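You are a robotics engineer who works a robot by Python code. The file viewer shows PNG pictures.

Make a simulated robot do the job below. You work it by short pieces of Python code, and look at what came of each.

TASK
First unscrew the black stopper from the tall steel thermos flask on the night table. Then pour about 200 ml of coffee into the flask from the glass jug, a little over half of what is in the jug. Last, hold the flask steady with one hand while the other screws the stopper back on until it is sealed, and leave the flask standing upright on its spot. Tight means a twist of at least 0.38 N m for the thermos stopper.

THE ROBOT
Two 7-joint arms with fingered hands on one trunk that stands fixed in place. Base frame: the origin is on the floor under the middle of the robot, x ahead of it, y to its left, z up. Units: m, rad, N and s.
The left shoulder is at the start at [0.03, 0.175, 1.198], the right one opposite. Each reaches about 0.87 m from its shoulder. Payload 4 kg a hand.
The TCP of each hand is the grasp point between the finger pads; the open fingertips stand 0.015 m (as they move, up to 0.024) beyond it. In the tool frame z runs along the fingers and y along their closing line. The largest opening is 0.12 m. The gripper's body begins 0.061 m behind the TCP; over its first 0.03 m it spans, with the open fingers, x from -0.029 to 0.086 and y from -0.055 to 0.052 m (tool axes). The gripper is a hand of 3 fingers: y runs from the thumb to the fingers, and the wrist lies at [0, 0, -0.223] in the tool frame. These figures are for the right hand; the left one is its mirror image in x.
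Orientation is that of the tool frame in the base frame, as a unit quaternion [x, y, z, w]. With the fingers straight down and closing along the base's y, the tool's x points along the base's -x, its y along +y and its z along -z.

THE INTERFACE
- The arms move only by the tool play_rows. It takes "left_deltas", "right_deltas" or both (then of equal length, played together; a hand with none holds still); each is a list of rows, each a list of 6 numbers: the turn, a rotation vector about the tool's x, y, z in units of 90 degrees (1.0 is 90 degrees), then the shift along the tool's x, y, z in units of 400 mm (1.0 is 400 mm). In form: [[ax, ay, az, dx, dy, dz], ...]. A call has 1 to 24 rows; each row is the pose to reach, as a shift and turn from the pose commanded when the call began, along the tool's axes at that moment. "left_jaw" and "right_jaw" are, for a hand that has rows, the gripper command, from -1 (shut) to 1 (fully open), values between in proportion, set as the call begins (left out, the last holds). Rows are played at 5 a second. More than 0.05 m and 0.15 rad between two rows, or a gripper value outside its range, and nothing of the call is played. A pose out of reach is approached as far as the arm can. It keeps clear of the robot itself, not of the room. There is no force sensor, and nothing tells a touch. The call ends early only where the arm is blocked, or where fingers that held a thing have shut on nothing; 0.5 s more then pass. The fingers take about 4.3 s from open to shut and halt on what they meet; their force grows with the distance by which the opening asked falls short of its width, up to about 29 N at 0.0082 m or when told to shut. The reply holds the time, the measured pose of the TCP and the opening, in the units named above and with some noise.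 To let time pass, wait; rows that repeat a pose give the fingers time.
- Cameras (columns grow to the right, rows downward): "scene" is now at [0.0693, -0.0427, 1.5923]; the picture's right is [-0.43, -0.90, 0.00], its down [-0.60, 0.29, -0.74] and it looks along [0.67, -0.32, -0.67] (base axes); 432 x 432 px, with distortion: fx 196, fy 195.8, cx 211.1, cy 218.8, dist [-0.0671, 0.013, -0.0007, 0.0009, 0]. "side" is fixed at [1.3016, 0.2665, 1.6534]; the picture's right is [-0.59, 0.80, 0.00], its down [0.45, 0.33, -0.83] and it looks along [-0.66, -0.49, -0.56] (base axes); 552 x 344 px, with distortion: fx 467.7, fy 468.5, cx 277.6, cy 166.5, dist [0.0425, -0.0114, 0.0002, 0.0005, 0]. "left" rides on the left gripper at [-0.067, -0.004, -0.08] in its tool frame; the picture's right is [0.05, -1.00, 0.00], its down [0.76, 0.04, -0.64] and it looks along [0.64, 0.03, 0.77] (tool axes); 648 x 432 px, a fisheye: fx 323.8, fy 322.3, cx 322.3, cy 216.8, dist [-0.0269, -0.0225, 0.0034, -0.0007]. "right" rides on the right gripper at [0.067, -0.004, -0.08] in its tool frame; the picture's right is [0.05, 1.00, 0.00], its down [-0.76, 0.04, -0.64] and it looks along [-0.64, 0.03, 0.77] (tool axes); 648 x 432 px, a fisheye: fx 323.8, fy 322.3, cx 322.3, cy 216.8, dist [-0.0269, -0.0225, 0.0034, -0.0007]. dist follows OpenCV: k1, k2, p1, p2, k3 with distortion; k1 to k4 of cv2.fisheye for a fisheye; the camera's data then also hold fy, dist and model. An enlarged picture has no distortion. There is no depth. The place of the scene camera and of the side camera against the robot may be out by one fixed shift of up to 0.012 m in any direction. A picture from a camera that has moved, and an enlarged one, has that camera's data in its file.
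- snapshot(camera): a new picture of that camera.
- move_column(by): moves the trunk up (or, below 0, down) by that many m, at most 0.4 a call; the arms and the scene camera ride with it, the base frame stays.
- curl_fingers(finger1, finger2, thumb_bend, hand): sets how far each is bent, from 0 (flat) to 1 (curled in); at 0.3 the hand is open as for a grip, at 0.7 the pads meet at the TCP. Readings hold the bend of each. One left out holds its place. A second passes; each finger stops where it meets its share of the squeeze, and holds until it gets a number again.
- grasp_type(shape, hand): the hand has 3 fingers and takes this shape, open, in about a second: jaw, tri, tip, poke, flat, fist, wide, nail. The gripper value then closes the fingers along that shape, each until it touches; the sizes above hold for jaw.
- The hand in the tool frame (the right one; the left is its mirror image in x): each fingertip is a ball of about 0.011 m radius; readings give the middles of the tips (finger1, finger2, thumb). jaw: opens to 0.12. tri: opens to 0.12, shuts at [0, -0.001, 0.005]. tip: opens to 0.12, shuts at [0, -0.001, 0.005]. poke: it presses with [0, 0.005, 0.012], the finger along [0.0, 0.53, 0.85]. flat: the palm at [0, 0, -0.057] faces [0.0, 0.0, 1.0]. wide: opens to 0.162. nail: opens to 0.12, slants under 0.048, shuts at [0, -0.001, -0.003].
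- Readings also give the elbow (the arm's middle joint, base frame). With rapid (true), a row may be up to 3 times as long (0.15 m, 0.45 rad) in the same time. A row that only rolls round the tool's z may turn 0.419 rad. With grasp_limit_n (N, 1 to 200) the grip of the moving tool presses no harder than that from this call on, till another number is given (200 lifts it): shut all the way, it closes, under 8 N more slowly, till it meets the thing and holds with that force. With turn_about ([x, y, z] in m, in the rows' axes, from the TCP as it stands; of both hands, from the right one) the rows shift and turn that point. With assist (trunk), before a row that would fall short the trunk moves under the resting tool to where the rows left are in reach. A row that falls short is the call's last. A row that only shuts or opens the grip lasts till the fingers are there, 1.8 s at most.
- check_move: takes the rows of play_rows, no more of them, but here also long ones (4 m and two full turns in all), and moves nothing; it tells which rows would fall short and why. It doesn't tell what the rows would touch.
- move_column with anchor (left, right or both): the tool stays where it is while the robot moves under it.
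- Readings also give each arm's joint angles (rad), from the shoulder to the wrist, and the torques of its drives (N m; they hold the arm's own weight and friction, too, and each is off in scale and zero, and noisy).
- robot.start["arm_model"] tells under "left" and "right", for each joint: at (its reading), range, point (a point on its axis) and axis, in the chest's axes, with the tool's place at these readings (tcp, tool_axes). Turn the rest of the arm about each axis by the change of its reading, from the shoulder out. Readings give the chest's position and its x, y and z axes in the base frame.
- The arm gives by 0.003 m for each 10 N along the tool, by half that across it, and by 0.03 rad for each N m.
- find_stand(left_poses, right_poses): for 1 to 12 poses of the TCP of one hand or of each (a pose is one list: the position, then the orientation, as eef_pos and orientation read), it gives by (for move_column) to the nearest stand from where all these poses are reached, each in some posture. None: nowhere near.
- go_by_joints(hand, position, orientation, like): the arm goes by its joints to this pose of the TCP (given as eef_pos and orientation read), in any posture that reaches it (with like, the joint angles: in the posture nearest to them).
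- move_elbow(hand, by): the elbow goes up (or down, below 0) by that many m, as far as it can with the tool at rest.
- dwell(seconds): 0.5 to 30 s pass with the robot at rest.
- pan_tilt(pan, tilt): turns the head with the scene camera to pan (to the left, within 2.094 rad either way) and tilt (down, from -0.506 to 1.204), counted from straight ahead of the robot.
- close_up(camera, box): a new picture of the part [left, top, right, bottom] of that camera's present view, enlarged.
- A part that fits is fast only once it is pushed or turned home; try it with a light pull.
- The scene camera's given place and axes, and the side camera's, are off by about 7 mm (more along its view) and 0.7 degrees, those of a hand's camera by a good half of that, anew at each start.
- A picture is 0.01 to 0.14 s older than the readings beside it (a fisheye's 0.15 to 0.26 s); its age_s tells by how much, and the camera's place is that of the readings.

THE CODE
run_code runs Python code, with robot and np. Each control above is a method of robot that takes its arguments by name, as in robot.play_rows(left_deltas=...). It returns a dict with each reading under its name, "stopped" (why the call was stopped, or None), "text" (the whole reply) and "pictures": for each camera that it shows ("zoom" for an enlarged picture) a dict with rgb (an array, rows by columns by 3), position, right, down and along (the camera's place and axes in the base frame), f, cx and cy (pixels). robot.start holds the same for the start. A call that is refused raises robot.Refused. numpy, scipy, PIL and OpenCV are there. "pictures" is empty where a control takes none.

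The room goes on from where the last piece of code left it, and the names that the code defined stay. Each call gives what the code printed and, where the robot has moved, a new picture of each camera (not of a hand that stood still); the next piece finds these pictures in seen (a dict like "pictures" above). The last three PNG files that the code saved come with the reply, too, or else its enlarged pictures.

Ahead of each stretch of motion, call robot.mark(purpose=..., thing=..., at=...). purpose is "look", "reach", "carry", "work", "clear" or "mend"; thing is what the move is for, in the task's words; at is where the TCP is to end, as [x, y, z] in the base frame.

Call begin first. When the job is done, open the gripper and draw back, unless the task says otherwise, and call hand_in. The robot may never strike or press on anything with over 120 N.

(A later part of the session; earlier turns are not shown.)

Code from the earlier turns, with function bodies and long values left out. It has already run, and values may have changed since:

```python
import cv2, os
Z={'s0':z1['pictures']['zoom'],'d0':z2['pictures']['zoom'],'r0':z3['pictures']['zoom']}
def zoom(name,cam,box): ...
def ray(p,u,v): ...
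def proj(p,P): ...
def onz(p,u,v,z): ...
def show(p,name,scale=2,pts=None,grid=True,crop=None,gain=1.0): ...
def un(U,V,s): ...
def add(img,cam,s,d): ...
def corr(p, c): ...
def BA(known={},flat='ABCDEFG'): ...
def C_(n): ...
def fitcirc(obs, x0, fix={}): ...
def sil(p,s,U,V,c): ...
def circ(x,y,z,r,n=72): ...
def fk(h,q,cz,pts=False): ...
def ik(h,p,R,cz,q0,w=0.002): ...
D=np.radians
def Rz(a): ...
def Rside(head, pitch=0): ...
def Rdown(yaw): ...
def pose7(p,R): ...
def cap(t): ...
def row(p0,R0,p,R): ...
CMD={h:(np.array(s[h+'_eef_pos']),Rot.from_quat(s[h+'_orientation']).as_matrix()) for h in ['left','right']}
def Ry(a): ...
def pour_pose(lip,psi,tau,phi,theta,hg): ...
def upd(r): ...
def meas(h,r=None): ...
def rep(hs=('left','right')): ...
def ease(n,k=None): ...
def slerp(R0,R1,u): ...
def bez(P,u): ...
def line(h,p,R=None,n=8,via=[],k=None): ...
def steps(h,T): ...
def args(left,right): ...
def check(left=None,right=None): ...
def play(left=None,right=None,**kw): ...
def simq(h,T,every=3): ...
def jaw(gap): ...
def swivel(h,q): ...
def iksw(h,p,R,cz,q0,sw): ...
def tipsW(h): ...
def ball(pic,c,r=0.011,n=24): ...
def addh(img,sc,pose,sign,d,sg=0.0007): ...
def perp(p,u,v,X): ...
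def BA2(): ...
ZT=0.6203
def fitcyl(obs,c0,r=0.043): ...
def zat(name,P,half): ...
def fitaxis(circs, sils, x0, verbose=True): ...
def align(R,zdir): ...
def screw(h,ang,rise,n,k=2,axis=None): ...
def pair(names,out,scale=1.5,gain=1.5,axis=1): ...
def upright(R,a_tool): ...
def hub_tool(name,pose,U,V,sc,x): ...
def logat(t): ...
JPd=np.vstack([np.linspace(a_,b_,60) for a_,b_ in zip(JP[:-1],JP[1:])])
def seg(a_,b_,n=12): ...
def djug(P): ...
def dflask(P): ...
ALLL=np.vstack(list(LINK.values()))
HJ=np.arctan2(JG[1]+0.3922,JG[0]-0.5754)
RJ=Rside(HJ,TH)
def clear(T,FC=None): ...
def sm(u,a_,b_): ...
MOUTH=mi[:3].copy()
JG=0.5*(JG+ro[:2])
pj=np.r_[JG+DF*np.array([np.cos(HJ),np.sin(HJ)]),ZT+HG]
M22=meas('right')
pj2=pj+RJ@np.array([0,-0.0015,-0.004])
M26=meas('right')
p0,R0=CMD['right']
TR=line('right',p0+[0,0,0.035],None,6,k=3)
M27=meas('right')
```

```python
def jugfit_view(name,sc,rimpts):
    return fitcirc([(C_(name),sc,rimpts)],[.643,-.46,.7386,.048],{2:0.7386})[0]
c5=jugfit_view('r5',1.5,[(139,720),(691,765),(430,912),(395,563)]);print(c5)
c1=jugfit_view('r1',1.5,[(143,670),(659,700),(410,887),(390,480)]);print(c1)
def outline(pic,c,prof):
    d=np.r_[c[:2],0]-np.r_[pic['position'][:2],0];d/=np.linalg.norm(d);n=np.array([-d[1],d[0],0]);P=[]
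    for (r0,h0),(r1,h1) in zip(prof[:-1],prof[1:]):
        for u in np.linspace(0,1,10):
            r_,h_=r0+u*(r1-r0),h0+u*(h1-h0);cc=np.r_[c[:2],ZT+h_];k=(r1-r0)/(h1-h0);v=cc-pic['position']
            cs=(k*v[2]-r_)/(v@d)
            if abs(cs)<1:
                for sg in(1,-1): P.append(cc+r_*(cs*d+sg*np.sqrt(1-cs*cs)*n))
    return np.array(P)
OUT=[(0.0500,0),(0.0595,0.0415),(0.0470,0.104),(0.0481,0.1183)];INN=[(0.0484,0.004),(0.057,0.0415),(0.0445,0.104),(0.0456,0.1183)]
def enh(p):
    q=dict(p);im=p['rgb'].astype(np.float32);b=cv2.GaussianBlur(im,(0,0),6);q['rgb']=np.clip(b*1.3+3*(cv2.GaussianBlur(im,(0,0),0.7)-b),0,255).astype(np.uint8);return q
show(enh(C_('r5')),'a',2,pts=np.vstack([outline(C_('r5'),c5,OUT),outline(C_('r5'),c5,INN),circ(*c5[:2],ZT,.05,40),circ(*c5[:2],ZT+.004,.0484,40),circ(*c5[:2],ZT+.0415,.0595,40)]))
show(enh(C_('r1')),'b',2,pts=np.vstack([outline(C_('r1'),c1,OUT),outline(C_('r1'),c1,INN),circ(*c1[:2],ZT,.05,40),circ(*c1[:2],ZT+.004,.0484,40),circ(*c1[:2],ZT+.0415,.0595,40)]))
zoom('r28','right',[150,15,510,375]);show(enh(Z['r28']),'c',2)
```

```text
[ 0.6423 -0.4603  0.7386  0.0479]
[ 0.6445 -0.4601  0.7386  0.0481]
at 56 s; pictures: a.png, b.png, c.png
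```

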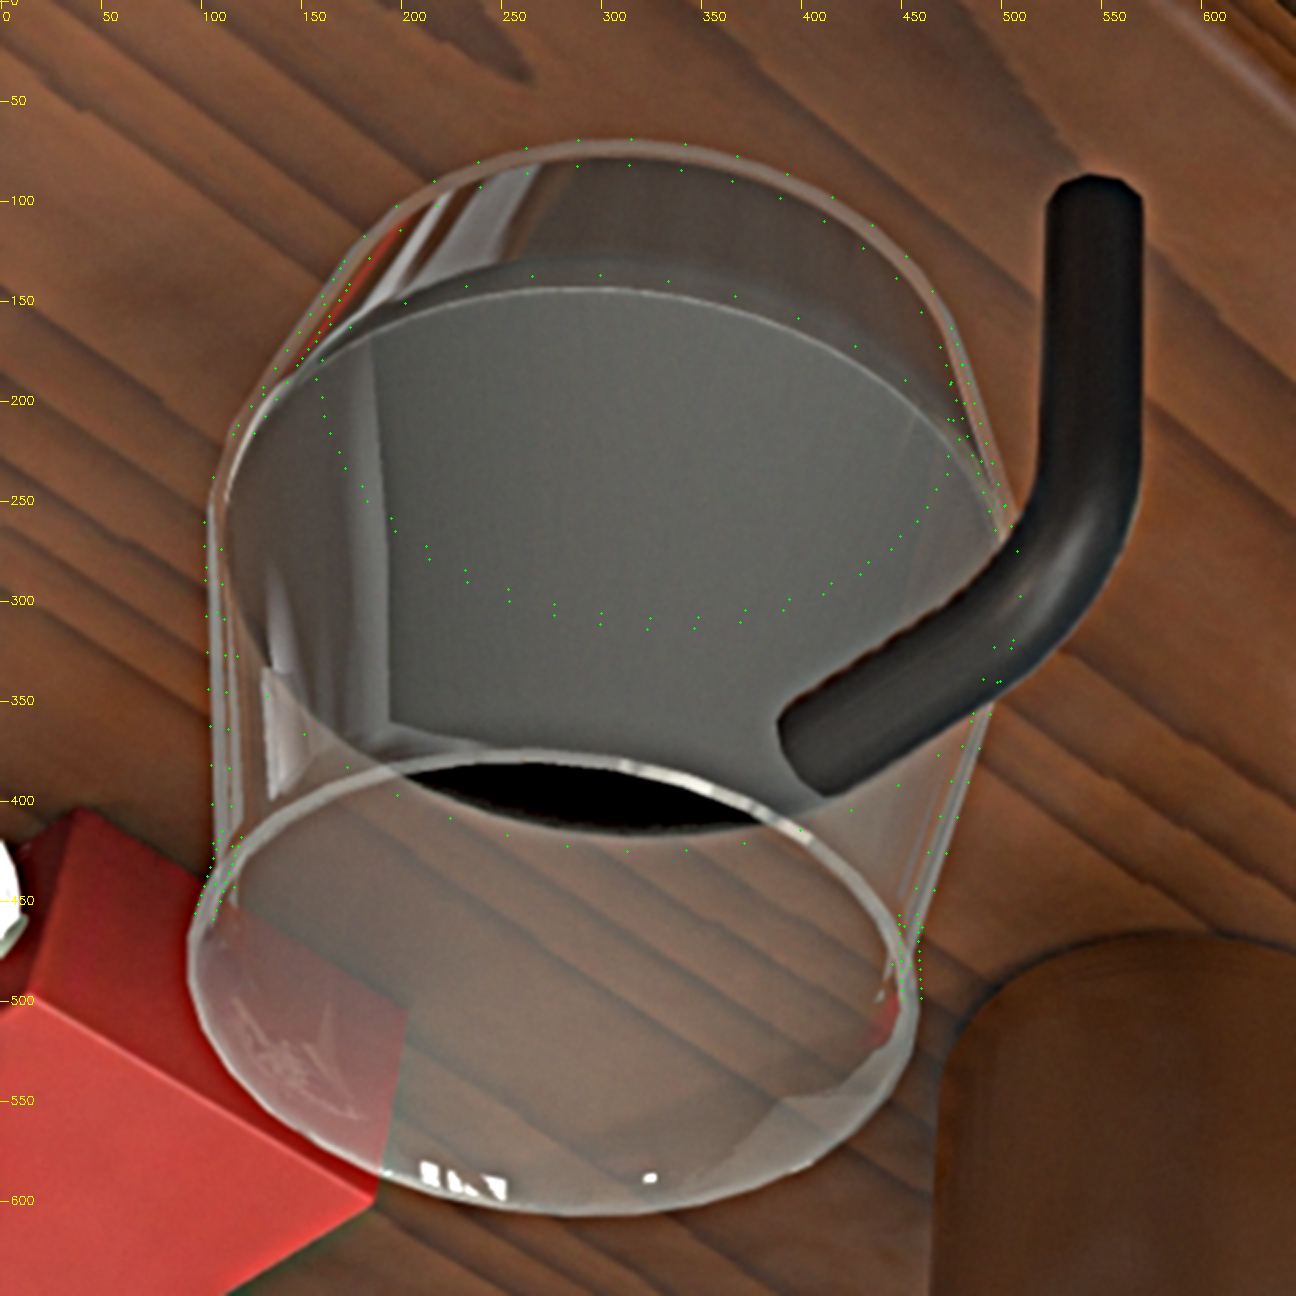

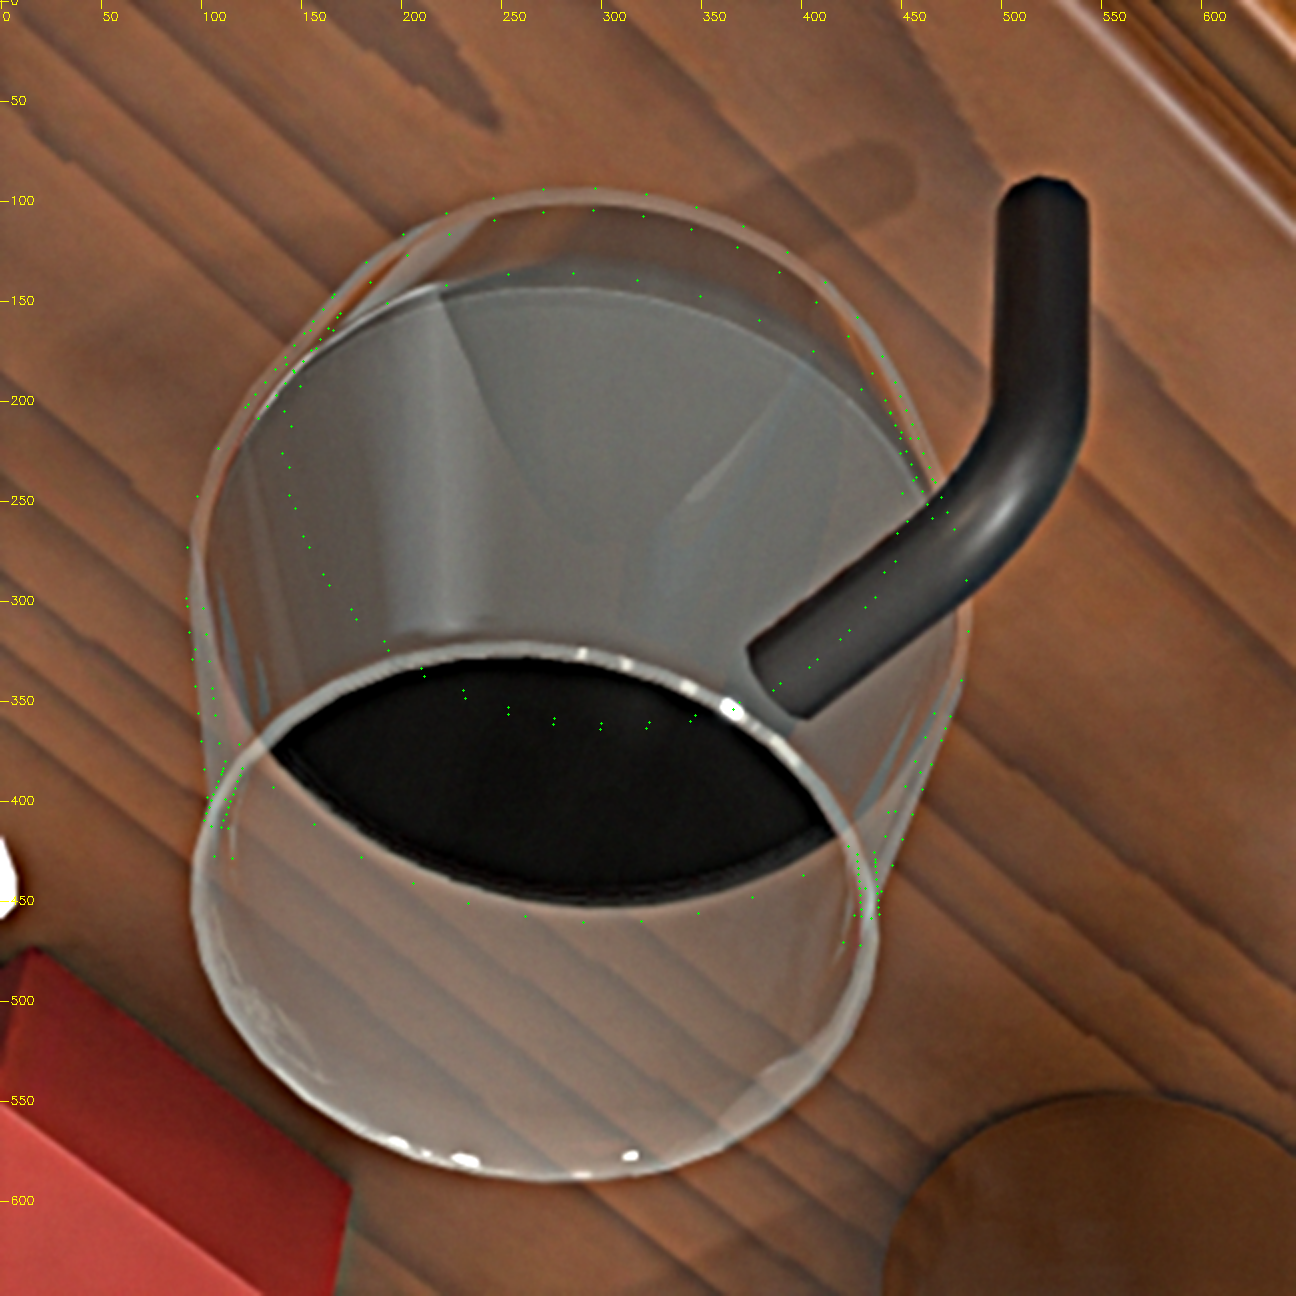

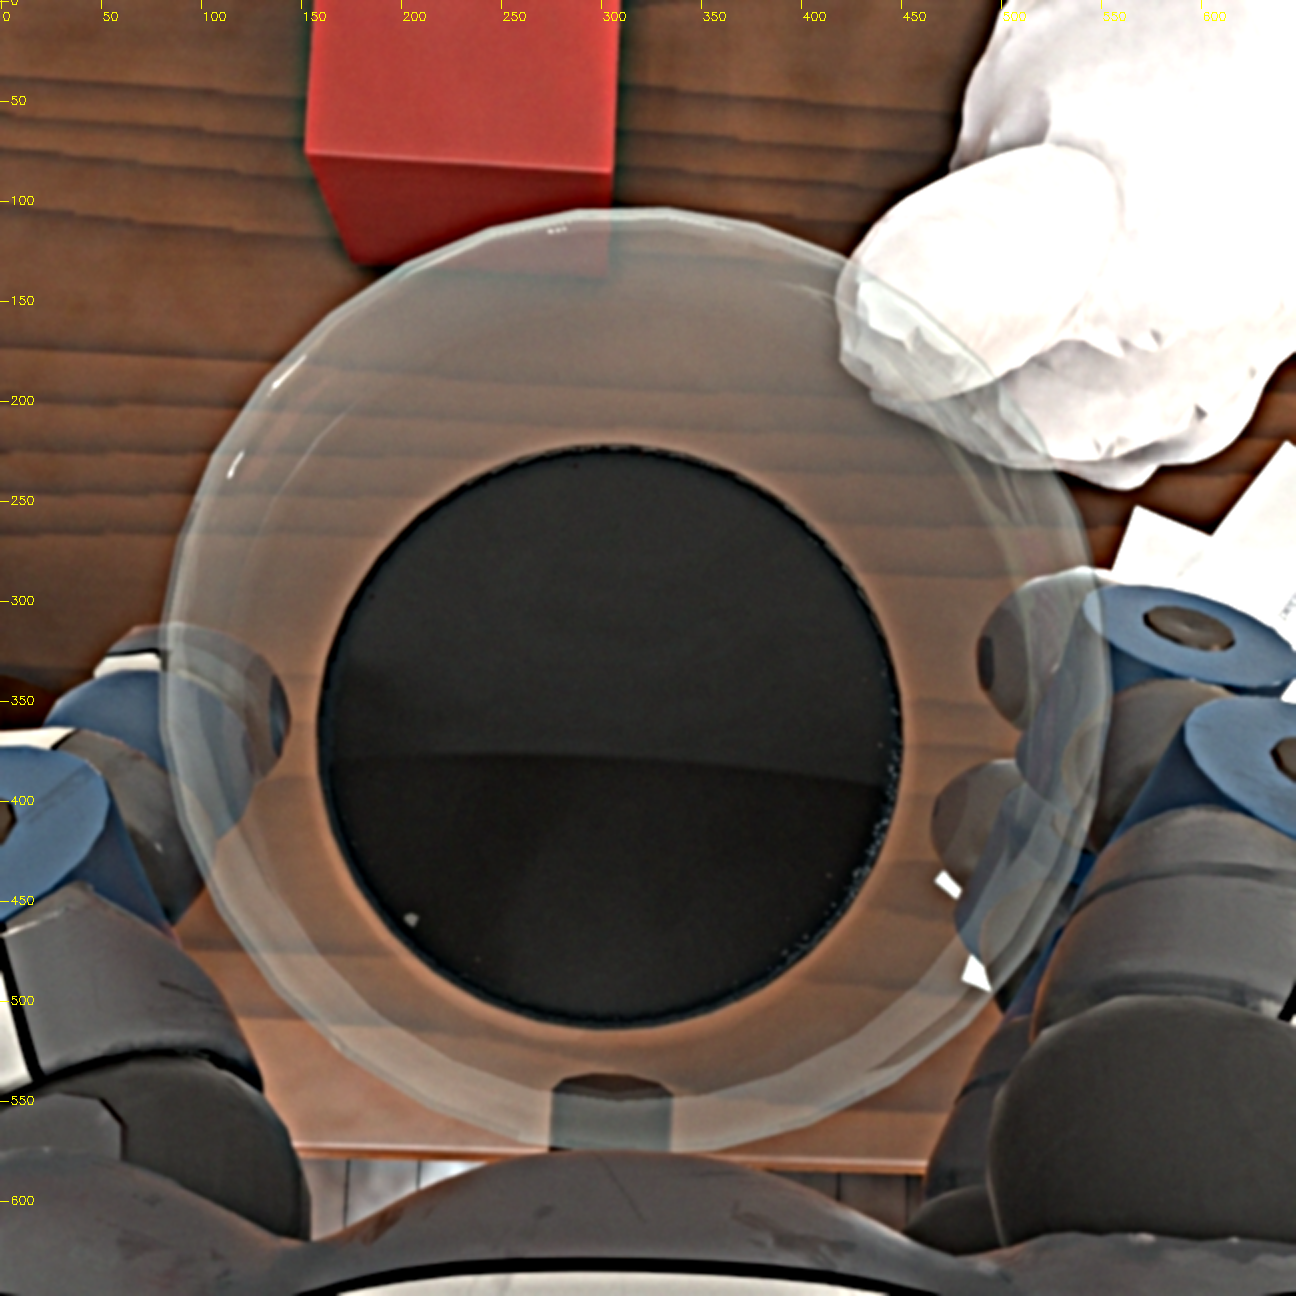

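```python
print('coffee r5',fitcirc([(C_('r5'),2,[(590,287),(640,836),(226,510),(400,315),(850,362),(400,772),(800,812)])],[*c5[:2],.66,.057],{0:c5[0],1:c5[1]}))
print('coffee r1',fitcirc([(C_('r1'),2,[(560,287),(610,907),(204,570),(800,362),(272,750),(830,832)])],[*c1[:2],.66,.057],{0:c1[0],1:c1[1]}))
print('floor',fitcirc([(C_('r5'),2,[(620,158),(800,197),(480,179),(900,275)])],[*c5[:2],.623,.048],{0:c5[0],1:c5[1]}),fitcirc([(C_('r1'),2,[(585,205),(800,275),(440,228)])],[*c1[:2],.623,.0482],{0:c1[0],1:c1[1],3:.0482}))
print('sil r5',[sil(C_('r5'),2,U,V,c5) for U,V in [(206,510),(215,860)]])
def dark_edge(pic,seed,thr=55):
    im=cv2.GaussianBlur(pic['rgb'],(0,0),1.0).astype(int)
    m=((im.max(2)<thr+25)&(im[...,0]-im[...,2]<14)).astype(np.uint8)
    n,lab=cv2.connectedComponents(cv2.morphologyEx(m,cv2.MORPH_OPEN,np.ones((3,3),np.uint8)))
    cs,_=cv2.findContours((lab==lab[seed[1],seed[0]]).astype(np.uint8),cv2.RETR_EXTERNAL,cv2.CHAIN_APPROX_NONE)
    return max(cs,key=len)[:,0,:]
for nm in ['r21','r26','r27']:
    E=dark_edge(Z[nm],(322,210))[::12];print(nm,fitcirc([(C_(nm),1,[tuple(e) for e in E])],[.643,-.46,.66,.057],{3:0.0567}))
RIM27=[(327,395),(991,395),(655,63),(420,160),(880,152),(440,640),(860,662)]
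RIM26=[(325,395),(994,395),(655,60),(415,160),(880,148),(440,642),(860,665)]
print('rim26',fitcirc([(C_('r26'),2,RIM26)],[.643,-.46,.74,.048],{3:0.0481}))
print('rim27',fitcirc([(C_('r27'),2,RIM27)],[.643,-.46,.77,.048],{3:0.0481}))
print('rim28',fitcirc([(C_('r28'),2,[(160,660),(1113,680),(625,207),(271,379),(395,268),(850,262),(1065,490),(330,1040),(490,1130),(850,1105),(1000,1003)])],[.643,-.46,.77,.048],{3:0.0481}))
```

```text
coffee r5 (array([ 0.6423, -0.4603,  0.6608,  0.0565]), np.float64(0.0007827511525528019))
coffee r1 (array([ 0.6445, -0.4601,  0.6609,  0.0564]), np.float64(0.0006005613797257781))
floor (array([ 0.6423, -0.4603,  0.6226,  0.0485]), np.float64(0.00036540289177591084)) (array([ 0.6445, -0.4601,  0.6213,  0.0482]), np.float64(0.0006400127107749828))
sil r5 [(0.0593, 0.666), (0.047, 0.7267)]
r21 (array([ 0.6462, -0.4629,  0.6602,  0.0567]), np.float64(0.00032853141117204776))
r26 (array([ 0.6452, -0.4626,  0.6611,  0.0567]), np.float64(0.00042148564685999534))
r27 (array([ 0.6446, -0.4627,  0.6956,  0.0567]), np.float64(0.0004668519811335467))
rim26 (array([ 0.6446, -0.4616,  0.7409,  0.0481]), np.float64(0.0004988226309400948))
rim27 (array([ 0.6436, -0.4615,  0.7751,  0.0481]), np.float64(0.0004537836014335758))
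rim28 (array([ 0.6435, -0.4619,  0.775 ,  0.0481]), np.float64(0.0007373674571354571))
at 56 s; pictures: none, as the robot has not moved
```

```python
prof_h=np.array([0.0023,0.0425,0.105,0.1183]);prof_r=np.array([0.0485,0.0573,0.0449,0.046])
g=np.arange(-0.06,0.06,0.0005)+0.00025;hh=np.arange(0.0023,0.1183,0.00025)+0.000125
XX,HH=np.meshgrid(g,hh);W=2*np.sqrt(np.clip(np.interp(HH,prof_h,prof_r)**2-XX**2,0,None))*0.0005*0.00025*1e6
def cap(t,head=0): return W[(HH*np.cos(t)-XX*np.sin(t))<(0.1183*np.cos(t)-0.046*np.sin(t)+head)].sum()
print(W[HH<0.0405].sum(),[(t,round(cap(D(t))),round(cap(D(t),.001))) for t in range(56,82,2)])
# jug frame: origin rim centre, z axis up, x toward the pouring lip
PHI=D(50)
pm,Rm=M27
J_p=Rm.T@(np.array([0.6436,-0.4615,0.7742])-pm);J_R=Rm.T@Rz(HJ+PHI);print(J_p)
LIP=np.array([0.047,0,0])
def tool_for(lip,psi,tau):
    Rj=Rz(psi)@Ry(tau);R=Rj@J_R.T;return lip-Rj@LIP-R@J_p,R
def jug_of(p,R): return p+R@J_p,R@J_R
JALL=np.array([[r_*np.cos(t),r_*np.sin(t),h_-0.1183] for r_,h_ in JPd[::4] for t in np.linspace(0,2*np.pi,48,endpoint=False)]+[[0.0481*np.cos(t),0.0481*np.sin(t),0] for t in np.linspace(0,2*np.pi,48,endpoint=False)])
def clear2(T):
    for i,(p,R) in enumerate(T):
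        o,Rj=jug_of(p,R);w=p-.2228*R[:,2]
        print(i,p.round(3),'tilt %.1f jug %.4f hand %.4f reach %.3f'%(np.degrees(np.arccos(Rj[2,2])),dflask(o+JALL@Rj.T-MOUTH),dflask(p+ALLL@R.T-MOUTH)-.012,np.linalg.norm(w-[.03,-.175,.998])))
PSI=D(94);PD=np.array([np.cos(PSI),np.sin(PSI),0])
o,Rj=jug_of(*CMD['right']);l0=o+Rj@LIP;l1=MOUTH-0.016*PD+[0,0,0.034]
TR=[tool_for(bez([l0,l0+[0.005,0.005,0.13],l1-0.06*PD+[0,0,0.02],l1],u),HJ+PHI+(PSI-HJ-PHI)*u,D(50)*(0.75*sm(u,0.2,1.0)+0.25*u)) for u in ease(24,6)]
clear2(TR);simq('right',TR,6);check(None,TR)
```

```text
334.26651352128874 [(56, 420, 433), (58, 388, 400), (60, 356, 368), (62, 325, 337), (64, 296, 307), (66, 268, 279), (68, 241, 251), (70, 215, 225), (72, 190, 200), (74, 166, 175), (76, 143, 152), (78, 122, 131), (80, 102, 110)]
[ 0.0237  0.0014 -0.0121]
0 [ 0.64  -0.456  0.751] tilt 0.1 jug 0.0693 hand 0.0517 reach 0.536
1 [ 0.64  -0.457  0.757] tilt 0.2 jug 0.0699 hand 0.0523 reach 0.534
2 [ 0.64  -0.458  0.766] tilt 0.5 jug 0.0705 hand 0.0529 reach 0.533
3 [ 0.641 -0.46   0.778] tilt 0.9 jug 0.0712 hand 0.0536 reach 0.531
4 [ 0.643 -0.461  0.793] tilt 1.4 jug 0.0716 hand 0.0539 reach 0.530
5 [ 0.646 -0.463  0.811] tilt 2.1 jug 0.0709 hand 0.0533 reach 0.531
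6 [ 0.65  -0.464  0.829] tilt 2.9 jug 0.0695 hand 0.0519 reach 0.535
7 [ 0.654 -0.464  0.847] tilt 4.5 jug 0.0677 hand 0.0503 reach 0.542
8 [ 0.66  -0.463  0.864] tilt 6.9 jug 0.0665 hand 0.0485 reach 0.552
9 [ 0.666 -0.462  0.881] tilt 10.1 jug 0.0651 hand 0.0467 reach 0.564
10 [ 0.672 -0.46   0.897] tilt 13.9 jug 0.0629 hand 0.0451 reach 0.577
11 [ 0.679 -0.458  0.912] tilt 18.1 jug 0.0598 hand 0.0457 reach 0.590
12 [ 0.687 -0.454  0.926] tilt 22.6 jug 0.0576 hand 0.0469 reach 0.603
13 [ 0.695 -0.449  0.939] tilt 27.2 jug 0.0525 hand 0.0472 reach 0.614
14 [ 0.703 -0.444  0.95 ] tilt 31.7 jug 0.0480 hand 0.0464 reach 0.623
15 [ 0.711 -0.437  0.96 ] tilt 36.1 jug 0.0441 hand 0.0428 reach 0.629
16 [ 0.718 -0.429  0.968] tilt 40.1 jug 0.0404 hand 0.0393 reach 0.634
17 [ 0.725 -0.42   0.973] tilt 43.7 jug 0.0353 hand 0.0355 reach 0.635
18 [ 0.731 -0.412  0.977] tilt 46.4 jug 0.0296 hand 0.0316 reach 0.635
19 [ 0.735 -0.405  0.978] tilt 48.2 jug 0.0243 hand 0.0280 reach 0.634
20 [ 0.738 -0.399  0.978] tilt 49.2 jug 0.0198 hand 0.0248 reach 0.633
21 [ 0.74  -0.395  0.977] tilt 49.7 jug 0.0162 hand 0.0223 reach 0.633
22 [ 0.741 -0.393  0.977] tilt 49.9 jug 0.0139 hand 0.0208 reach 0.632
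23 [ 0.741 -0.392  0.976] tilt 50.0 jug 0.0131 hand 0.0203 reach 0.632
5 [ 0.6456 -0.4628  0.811 ] [ 0.77  0.89  0.62  1.42  1.3  -0.64 -0.25] 0.0
11 [ 0.6791 -0.4576  0.9122] [ 0.75  0.92  0.9   1.04  1.83 -0.91 -1.5 ] 0.0
17 [ 0.7252 -0.4204  0.9733] [ 0.41  1.05  0.88  0.55  1.77 -1.17 -2.31] 0.0
23 [ 0.7412 -0.3917  0.9765] [ 0.41  1.05  0.9   0.61  1.77 -1.11 -2.53] 0.0
right steps (np.float64(0.0187), 0.1177)
every row is in reach
right fingertips at the last pose, as now bent (base frame): [[0.789, -0.405, 1.007], [0.777, -0.433, 1.006], [0.706, -0.368, 0.941]]
at 56 s; pictures: scene, side
```

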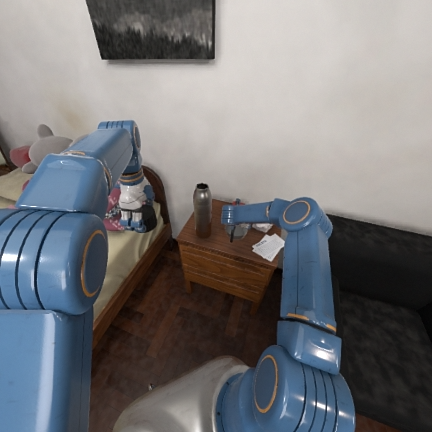

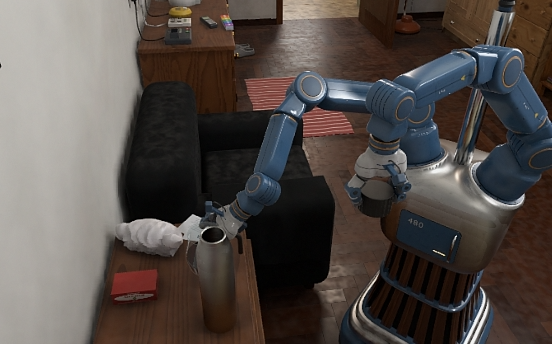

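```python
PHI=D(53);J_R=Rm.T@Rz(HJ+PHI)
PSI=D(90);PD=np.array([np.cos(PSI),np.sin(PSI),0])
o,Rj=jug_of(*CMD['right']);l0=o+Rj@LIP;l1=MOUTH-0.016*PD+[0,0,0.034]
TR=[tool_for(bez([l0,l0+[0.005,0.005,0.13],l1-0.06*PD+[-0.005,0,0.02],l1],u),HJ+PHI+(PSI-HJ-PHI)*u,D(50)*(0.75*sm(u,0.2,1.0)+0.25*u)) for u in ease(24,6)]
clear2(TR[15::2]);check(None,TR)
if 'every row' in robot.check_move(**args(None,TR))['text']:
    robot.mark(purpose='carry',thing='glass jug',at=[float(x) for x in TR[-1][0]])
    r=play(None,TR);rep(['right'])
    def jugpts():
        o,Rj=jug_of(*meas('right'))
        return np.vstack([o+circ(0,0,0,.0481)@Rj.T,o+circ(0,0,-.0758,.0595)@Rj.T,o+circ(0,0,-.1183,.05)@Rj.T,circ(*MOUTH,0.0247)])
    Z['r30']=robot.snapshot(camera='right')['pictures']['right'];M30=meas('right')
    show(C_('r30'),'a',2,gain=1.4,pts=jugpts())
    show(zat('d30',MOUTH+[0,-.04,.03],42),'b',2.5,gain=1.3,pts=jugpts());show(zat('s30',MOUTH+[0,-.05,.02],32),'c',2.5,gain=1.3,pts=jugpts())
```

```text
0 [ 0.704 -0.435  0.96 ] tilt 36.1 jug 0.0446 hand 0.0419 reach 0.618
1 [ 0.718 -0.419  0.973] tilt 43.7 jug 0.0355 hand 0.0339 reach 0.624
2 [ 0.729 -0.404  0.977] tilt 48.2 jug 0.0244 hand 0.0255 reach 0.623
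3 [ 0.734 -0.394  0.977] tilt 49.7 jug 0.0162 hand 0.0193 reach 0.622
4 [ 0.736 -0.391  0.976] tilt 50.0 jug 0.0131 hand 0.0170 reach 0.622
right steps (np.float64(0.0186), 0.1129)
every row is in reach
right fingertips at the last pose, as now bent (base frame): [[0.781, -0.409, 1.008], [0.766, -0.436, 1.007], [0.705, -0.364, 0.939]]
t 61.5 stopped None chest [-0.0001, -0.0007, 0.9984]
right [ 0.7373 -0.3905  0.9756] err [ 0.0012  0.0005 -0.0006] rot [ 0.0023 -0.003  -0.0042] gap 0.0916 
   q [0.436, 0.983, 0.827, 0.764, 1.74, -1.056, -2.295] tq [-6.19, -30.97, 8.04, -6.15, -1.68, 1.82, -0.16] 
   tips [[0.0155, 0.0554, 0.0052], [-0.0151, 0.0584, 0.0044], [-0.0003, -0.0543, 0.0026]] [0.4, 0.38, 0.41]
at 62 s; pictures: scene, right, side, a.png, b.png, c.png
```

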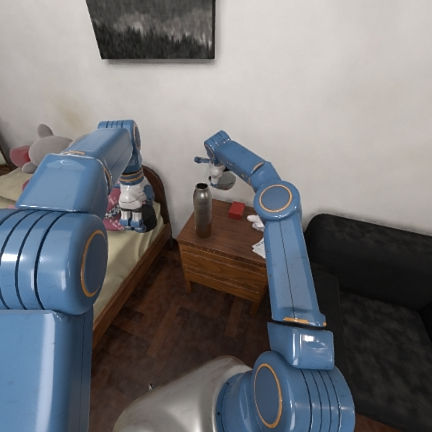

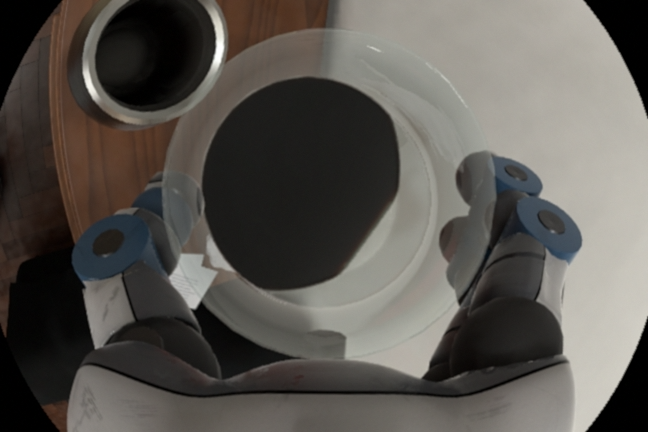

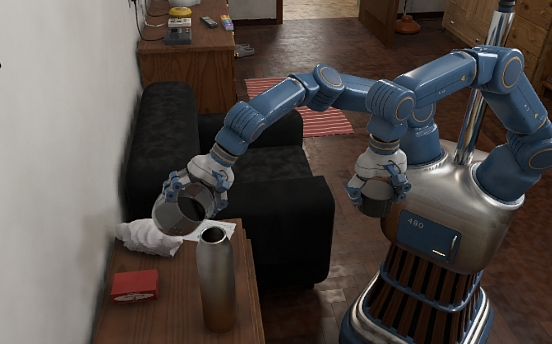

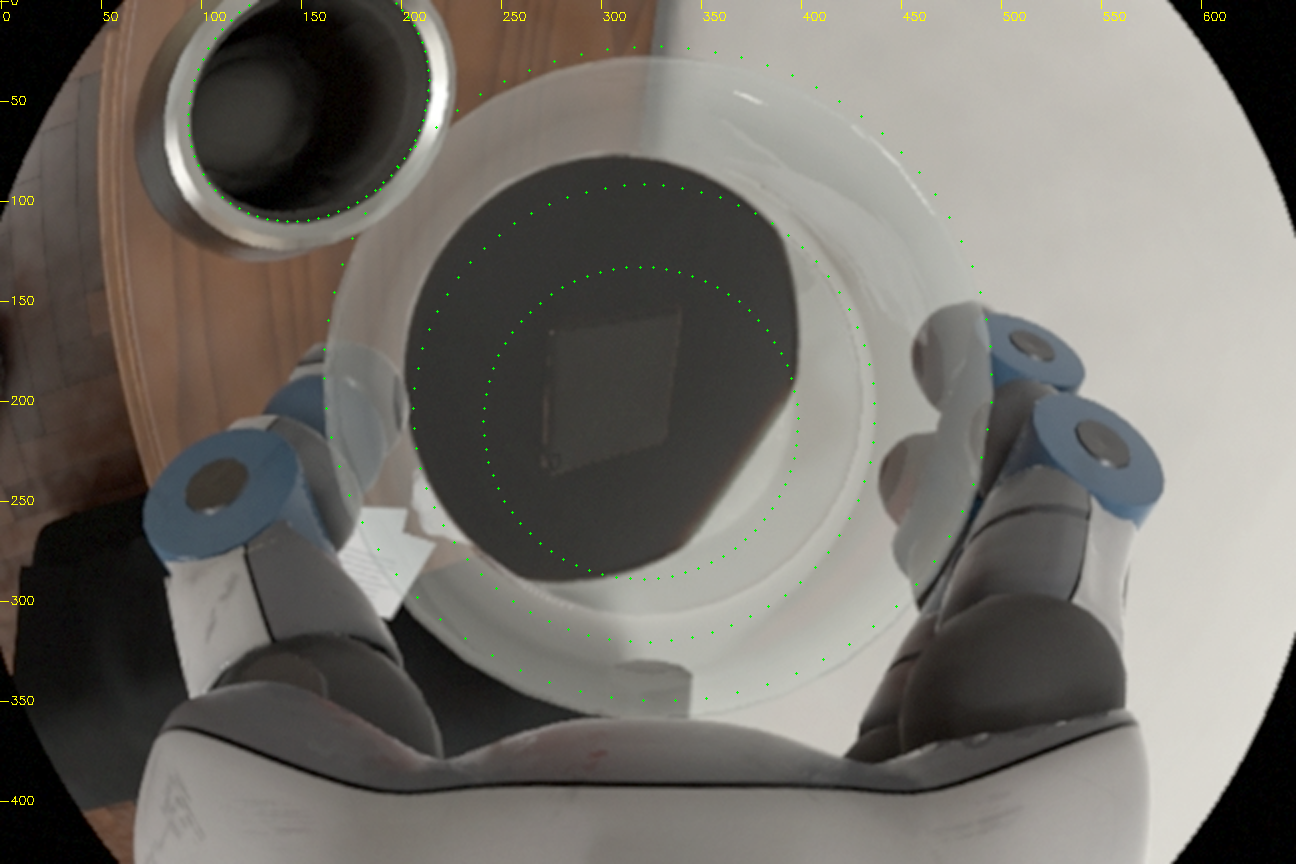

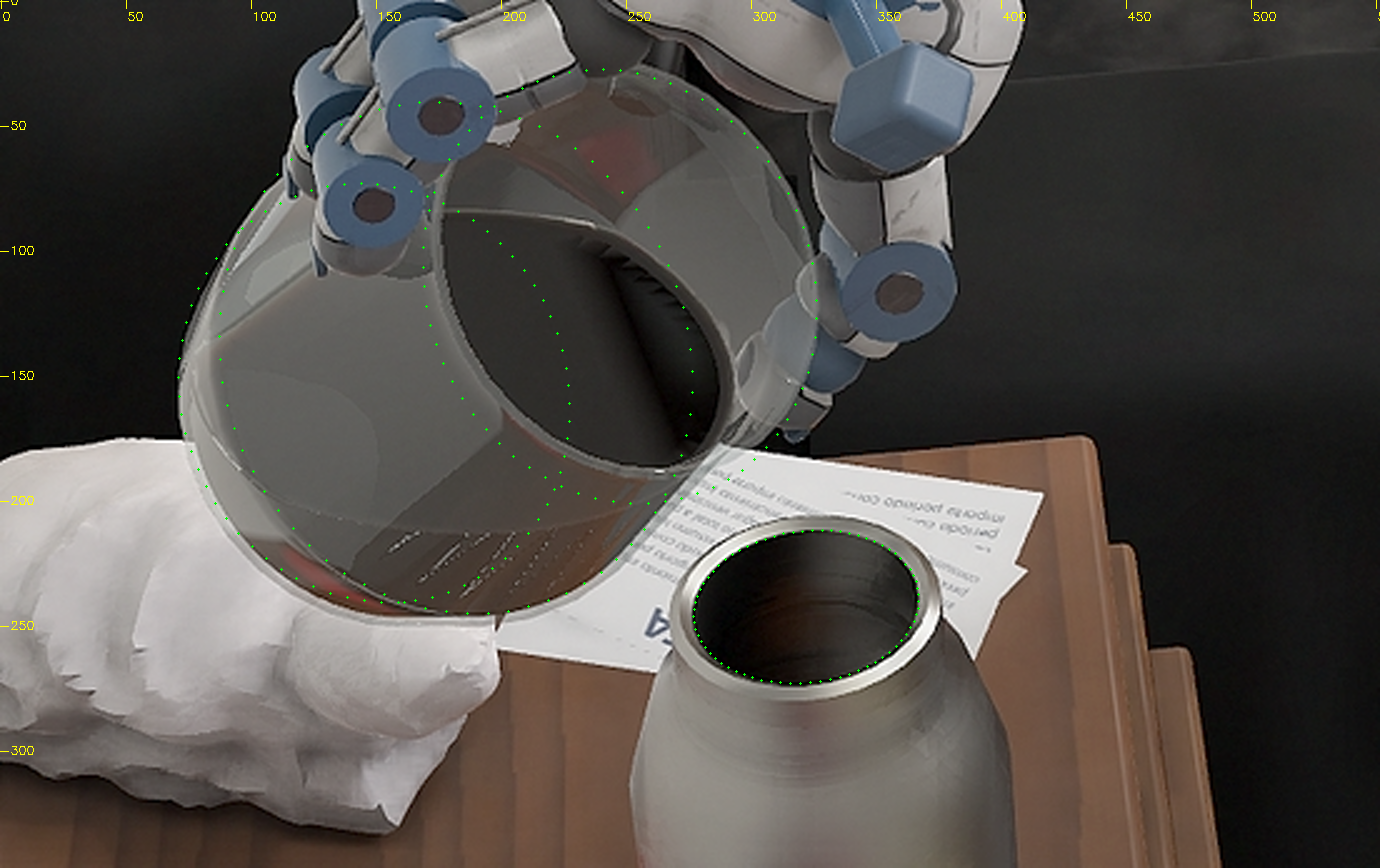

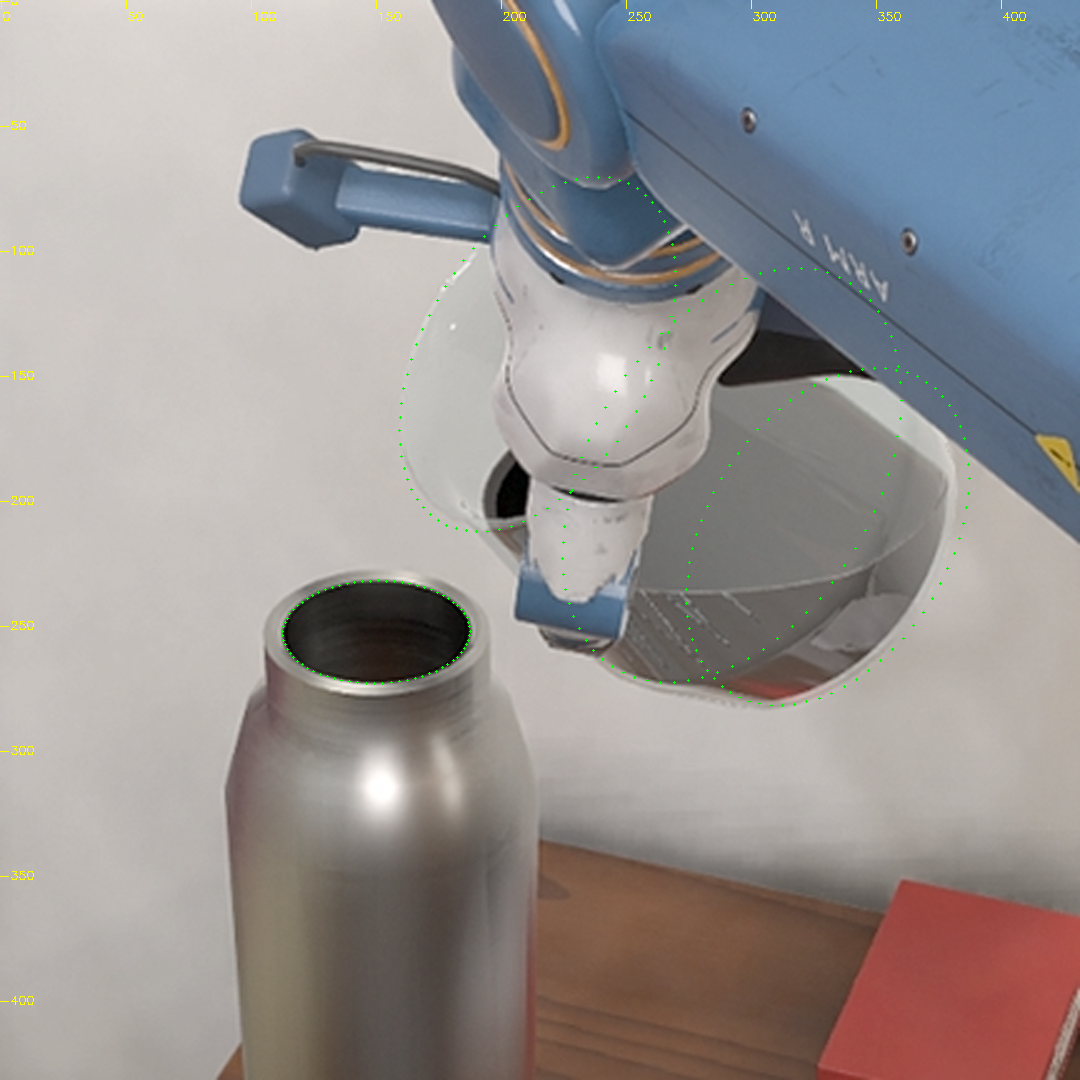

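```python
def camtool(name,M):
    p=Z[name];return M[1].T@(p['position']-M[0]),M[1].T@p['along']
for n_,M in [('r22',M22),('r26',M26),('r27',M27),('r30',M30)]: print(n_,camtool(n_,M))
o,Rj=jug_of(*M30);a0=Rj[:,2]
RIM30=[(324,390),(660,57),(495,95),(420,150),(870,143),(950,250),(440,637),(560,705),(860,660),(760,706)]
c,a=fitaxis([(C_('r30'),2,RIM30,0,.0481,.001),(C_('r30'),2,[(863,400),(835,290),(800,548),(690,611)],.0758,.0573,.001),
 (C_('d30'),2.5,[(433,250),(470,385),(660,478),(819,300),(790,195),(690,85),(770,425)],0,.0481,.001),
 (C_('d30'),2.5,[(178,400),(260,572),(400,626)],.1183,.05,.001),
 (C_('s30'),2.5,[(404,440),(485,527),(440,295),(430,505)],0,.0481,.001),(C_('s30'),2.5,[(957,490),(770,708),(915,610)],.1183,.05,.001)],[],[*o,a0[0]/a0[2],a0[1]/a0[2]])
print('rim centre',c,'was',o,'axis',a,'tilt',np.degrees(np.arccos(a[2])),'psi',np.degrees(np.arctan2(a[1],a[0])),'was',np.degrees(np.arccos(a0[2])))
def wall_hit(pic,u,v,c,a):
    o,d=ray(pic,u,v);t0=(c-o)@d;t=np.linspace(t0-.06,t0+.16,4400);P=o+t[:,None]*d;h=(P-c)@a+.1183;rr=np.linalg.norm(P-c-np.outer(h-.1183,a),axis=1)
    ins=(h>prof_h[0])&(h<.1183)&(rr<np.interp(h,prof_h,prof_r));i=np.where(ins)[0]
    return P[i[-1]] if len(i) else np.full(3,np.nan)
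def vol_level(c,a,z):
    t=np.arccos(a[2]);return W[((HH-.1183)*np.cos(t)-XX*np.sin(t))<z-c[2]].sum()
E=dark_edge(Z['r30'],(290,200));Pw=np.array([wall_hit(C_('r30'),u,v,c,a) for u,v in E[::25]])
print(Pw[:,2].round(4),'vol',vol_level(c,a,np.nanmedian(Pw[:,2])))
```

```text
r22 (array([ 0.0678, -0.0015, -0.0784]), array([-0.6424,  0.0337,  0.7656]))
r26 (array([ 0.0688, -0.0026, -0.078 ]), array([-0.6421,  0.0337,  0.7659]))
r27 (array([ 0.0687, -0.0032, -0.0772]), array([-0.6415,  0.0364,  0.7663]))
r30 (array([ 0.0651, -0.0027, -0.0788]), array([-0.6412,  0.0347,  0.7666]))
[-0.1 -0.2  0.2  0.3 -1.1 -1.3 -0.1  0.2  1.3  0.6  0.1  0.  -0.5 -0.3 -1.   1.9  0.1  0.2 -0.5 -0.2 -0.7 -0.3 -0.4 -0.1 -0.3 -0.1 -0.2  0.7 -0.4 -0.7 -1.4]
rim centre [ 0.7414 -0.3712  0.9905] was [ 0.7452 -0.3687  0.9886] axis [-0.0679  0.7161  0.6947] tilt 45.99538161459085 psi 95.4175904174016 was 49.86804767591854
[0.9327 0.9309 0.9307 0.9291 0.9277 0.9281 0.9289 0.9285 0.9281 0.9276 0.934  0.9389 0.9385 0.9381 0.9363 0.9373 0.936  0.936  0.938  0.9379 0.9382 0.9327
 0.9328 0.9318] vol 302.19694383573983
at 62 s; pictures: none, as the robot has not moved
```

```python
def avgpose(cam,n=8):
    L=[robot.snapshot(camera=cam) for _ in range(n)]
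    P=np.array([r_['pictures'][cam]['position'] for r_ in L]);return L,P
L,P=avgpose('right',4);print(P,L[0].keys(),L[0]['text'])
zoom('r31','right',[60,0,500,400]);show(enh(Z['r31']),'a',2)
show(Z['r31'],'b',2,gain=0.8)
```

```text
[[ 0.7298 -0.314   1.0429]
 [ 0.7298 -0.314   1.0429]
 [ 0.7298 -0.314   1.0429]
 [ 0.7298 -0.314   1.0429]] dict_keys(['stopped', 'text', 'taken', 'pictures']) taken
at 62 s; pictures: a.png, b.png
```

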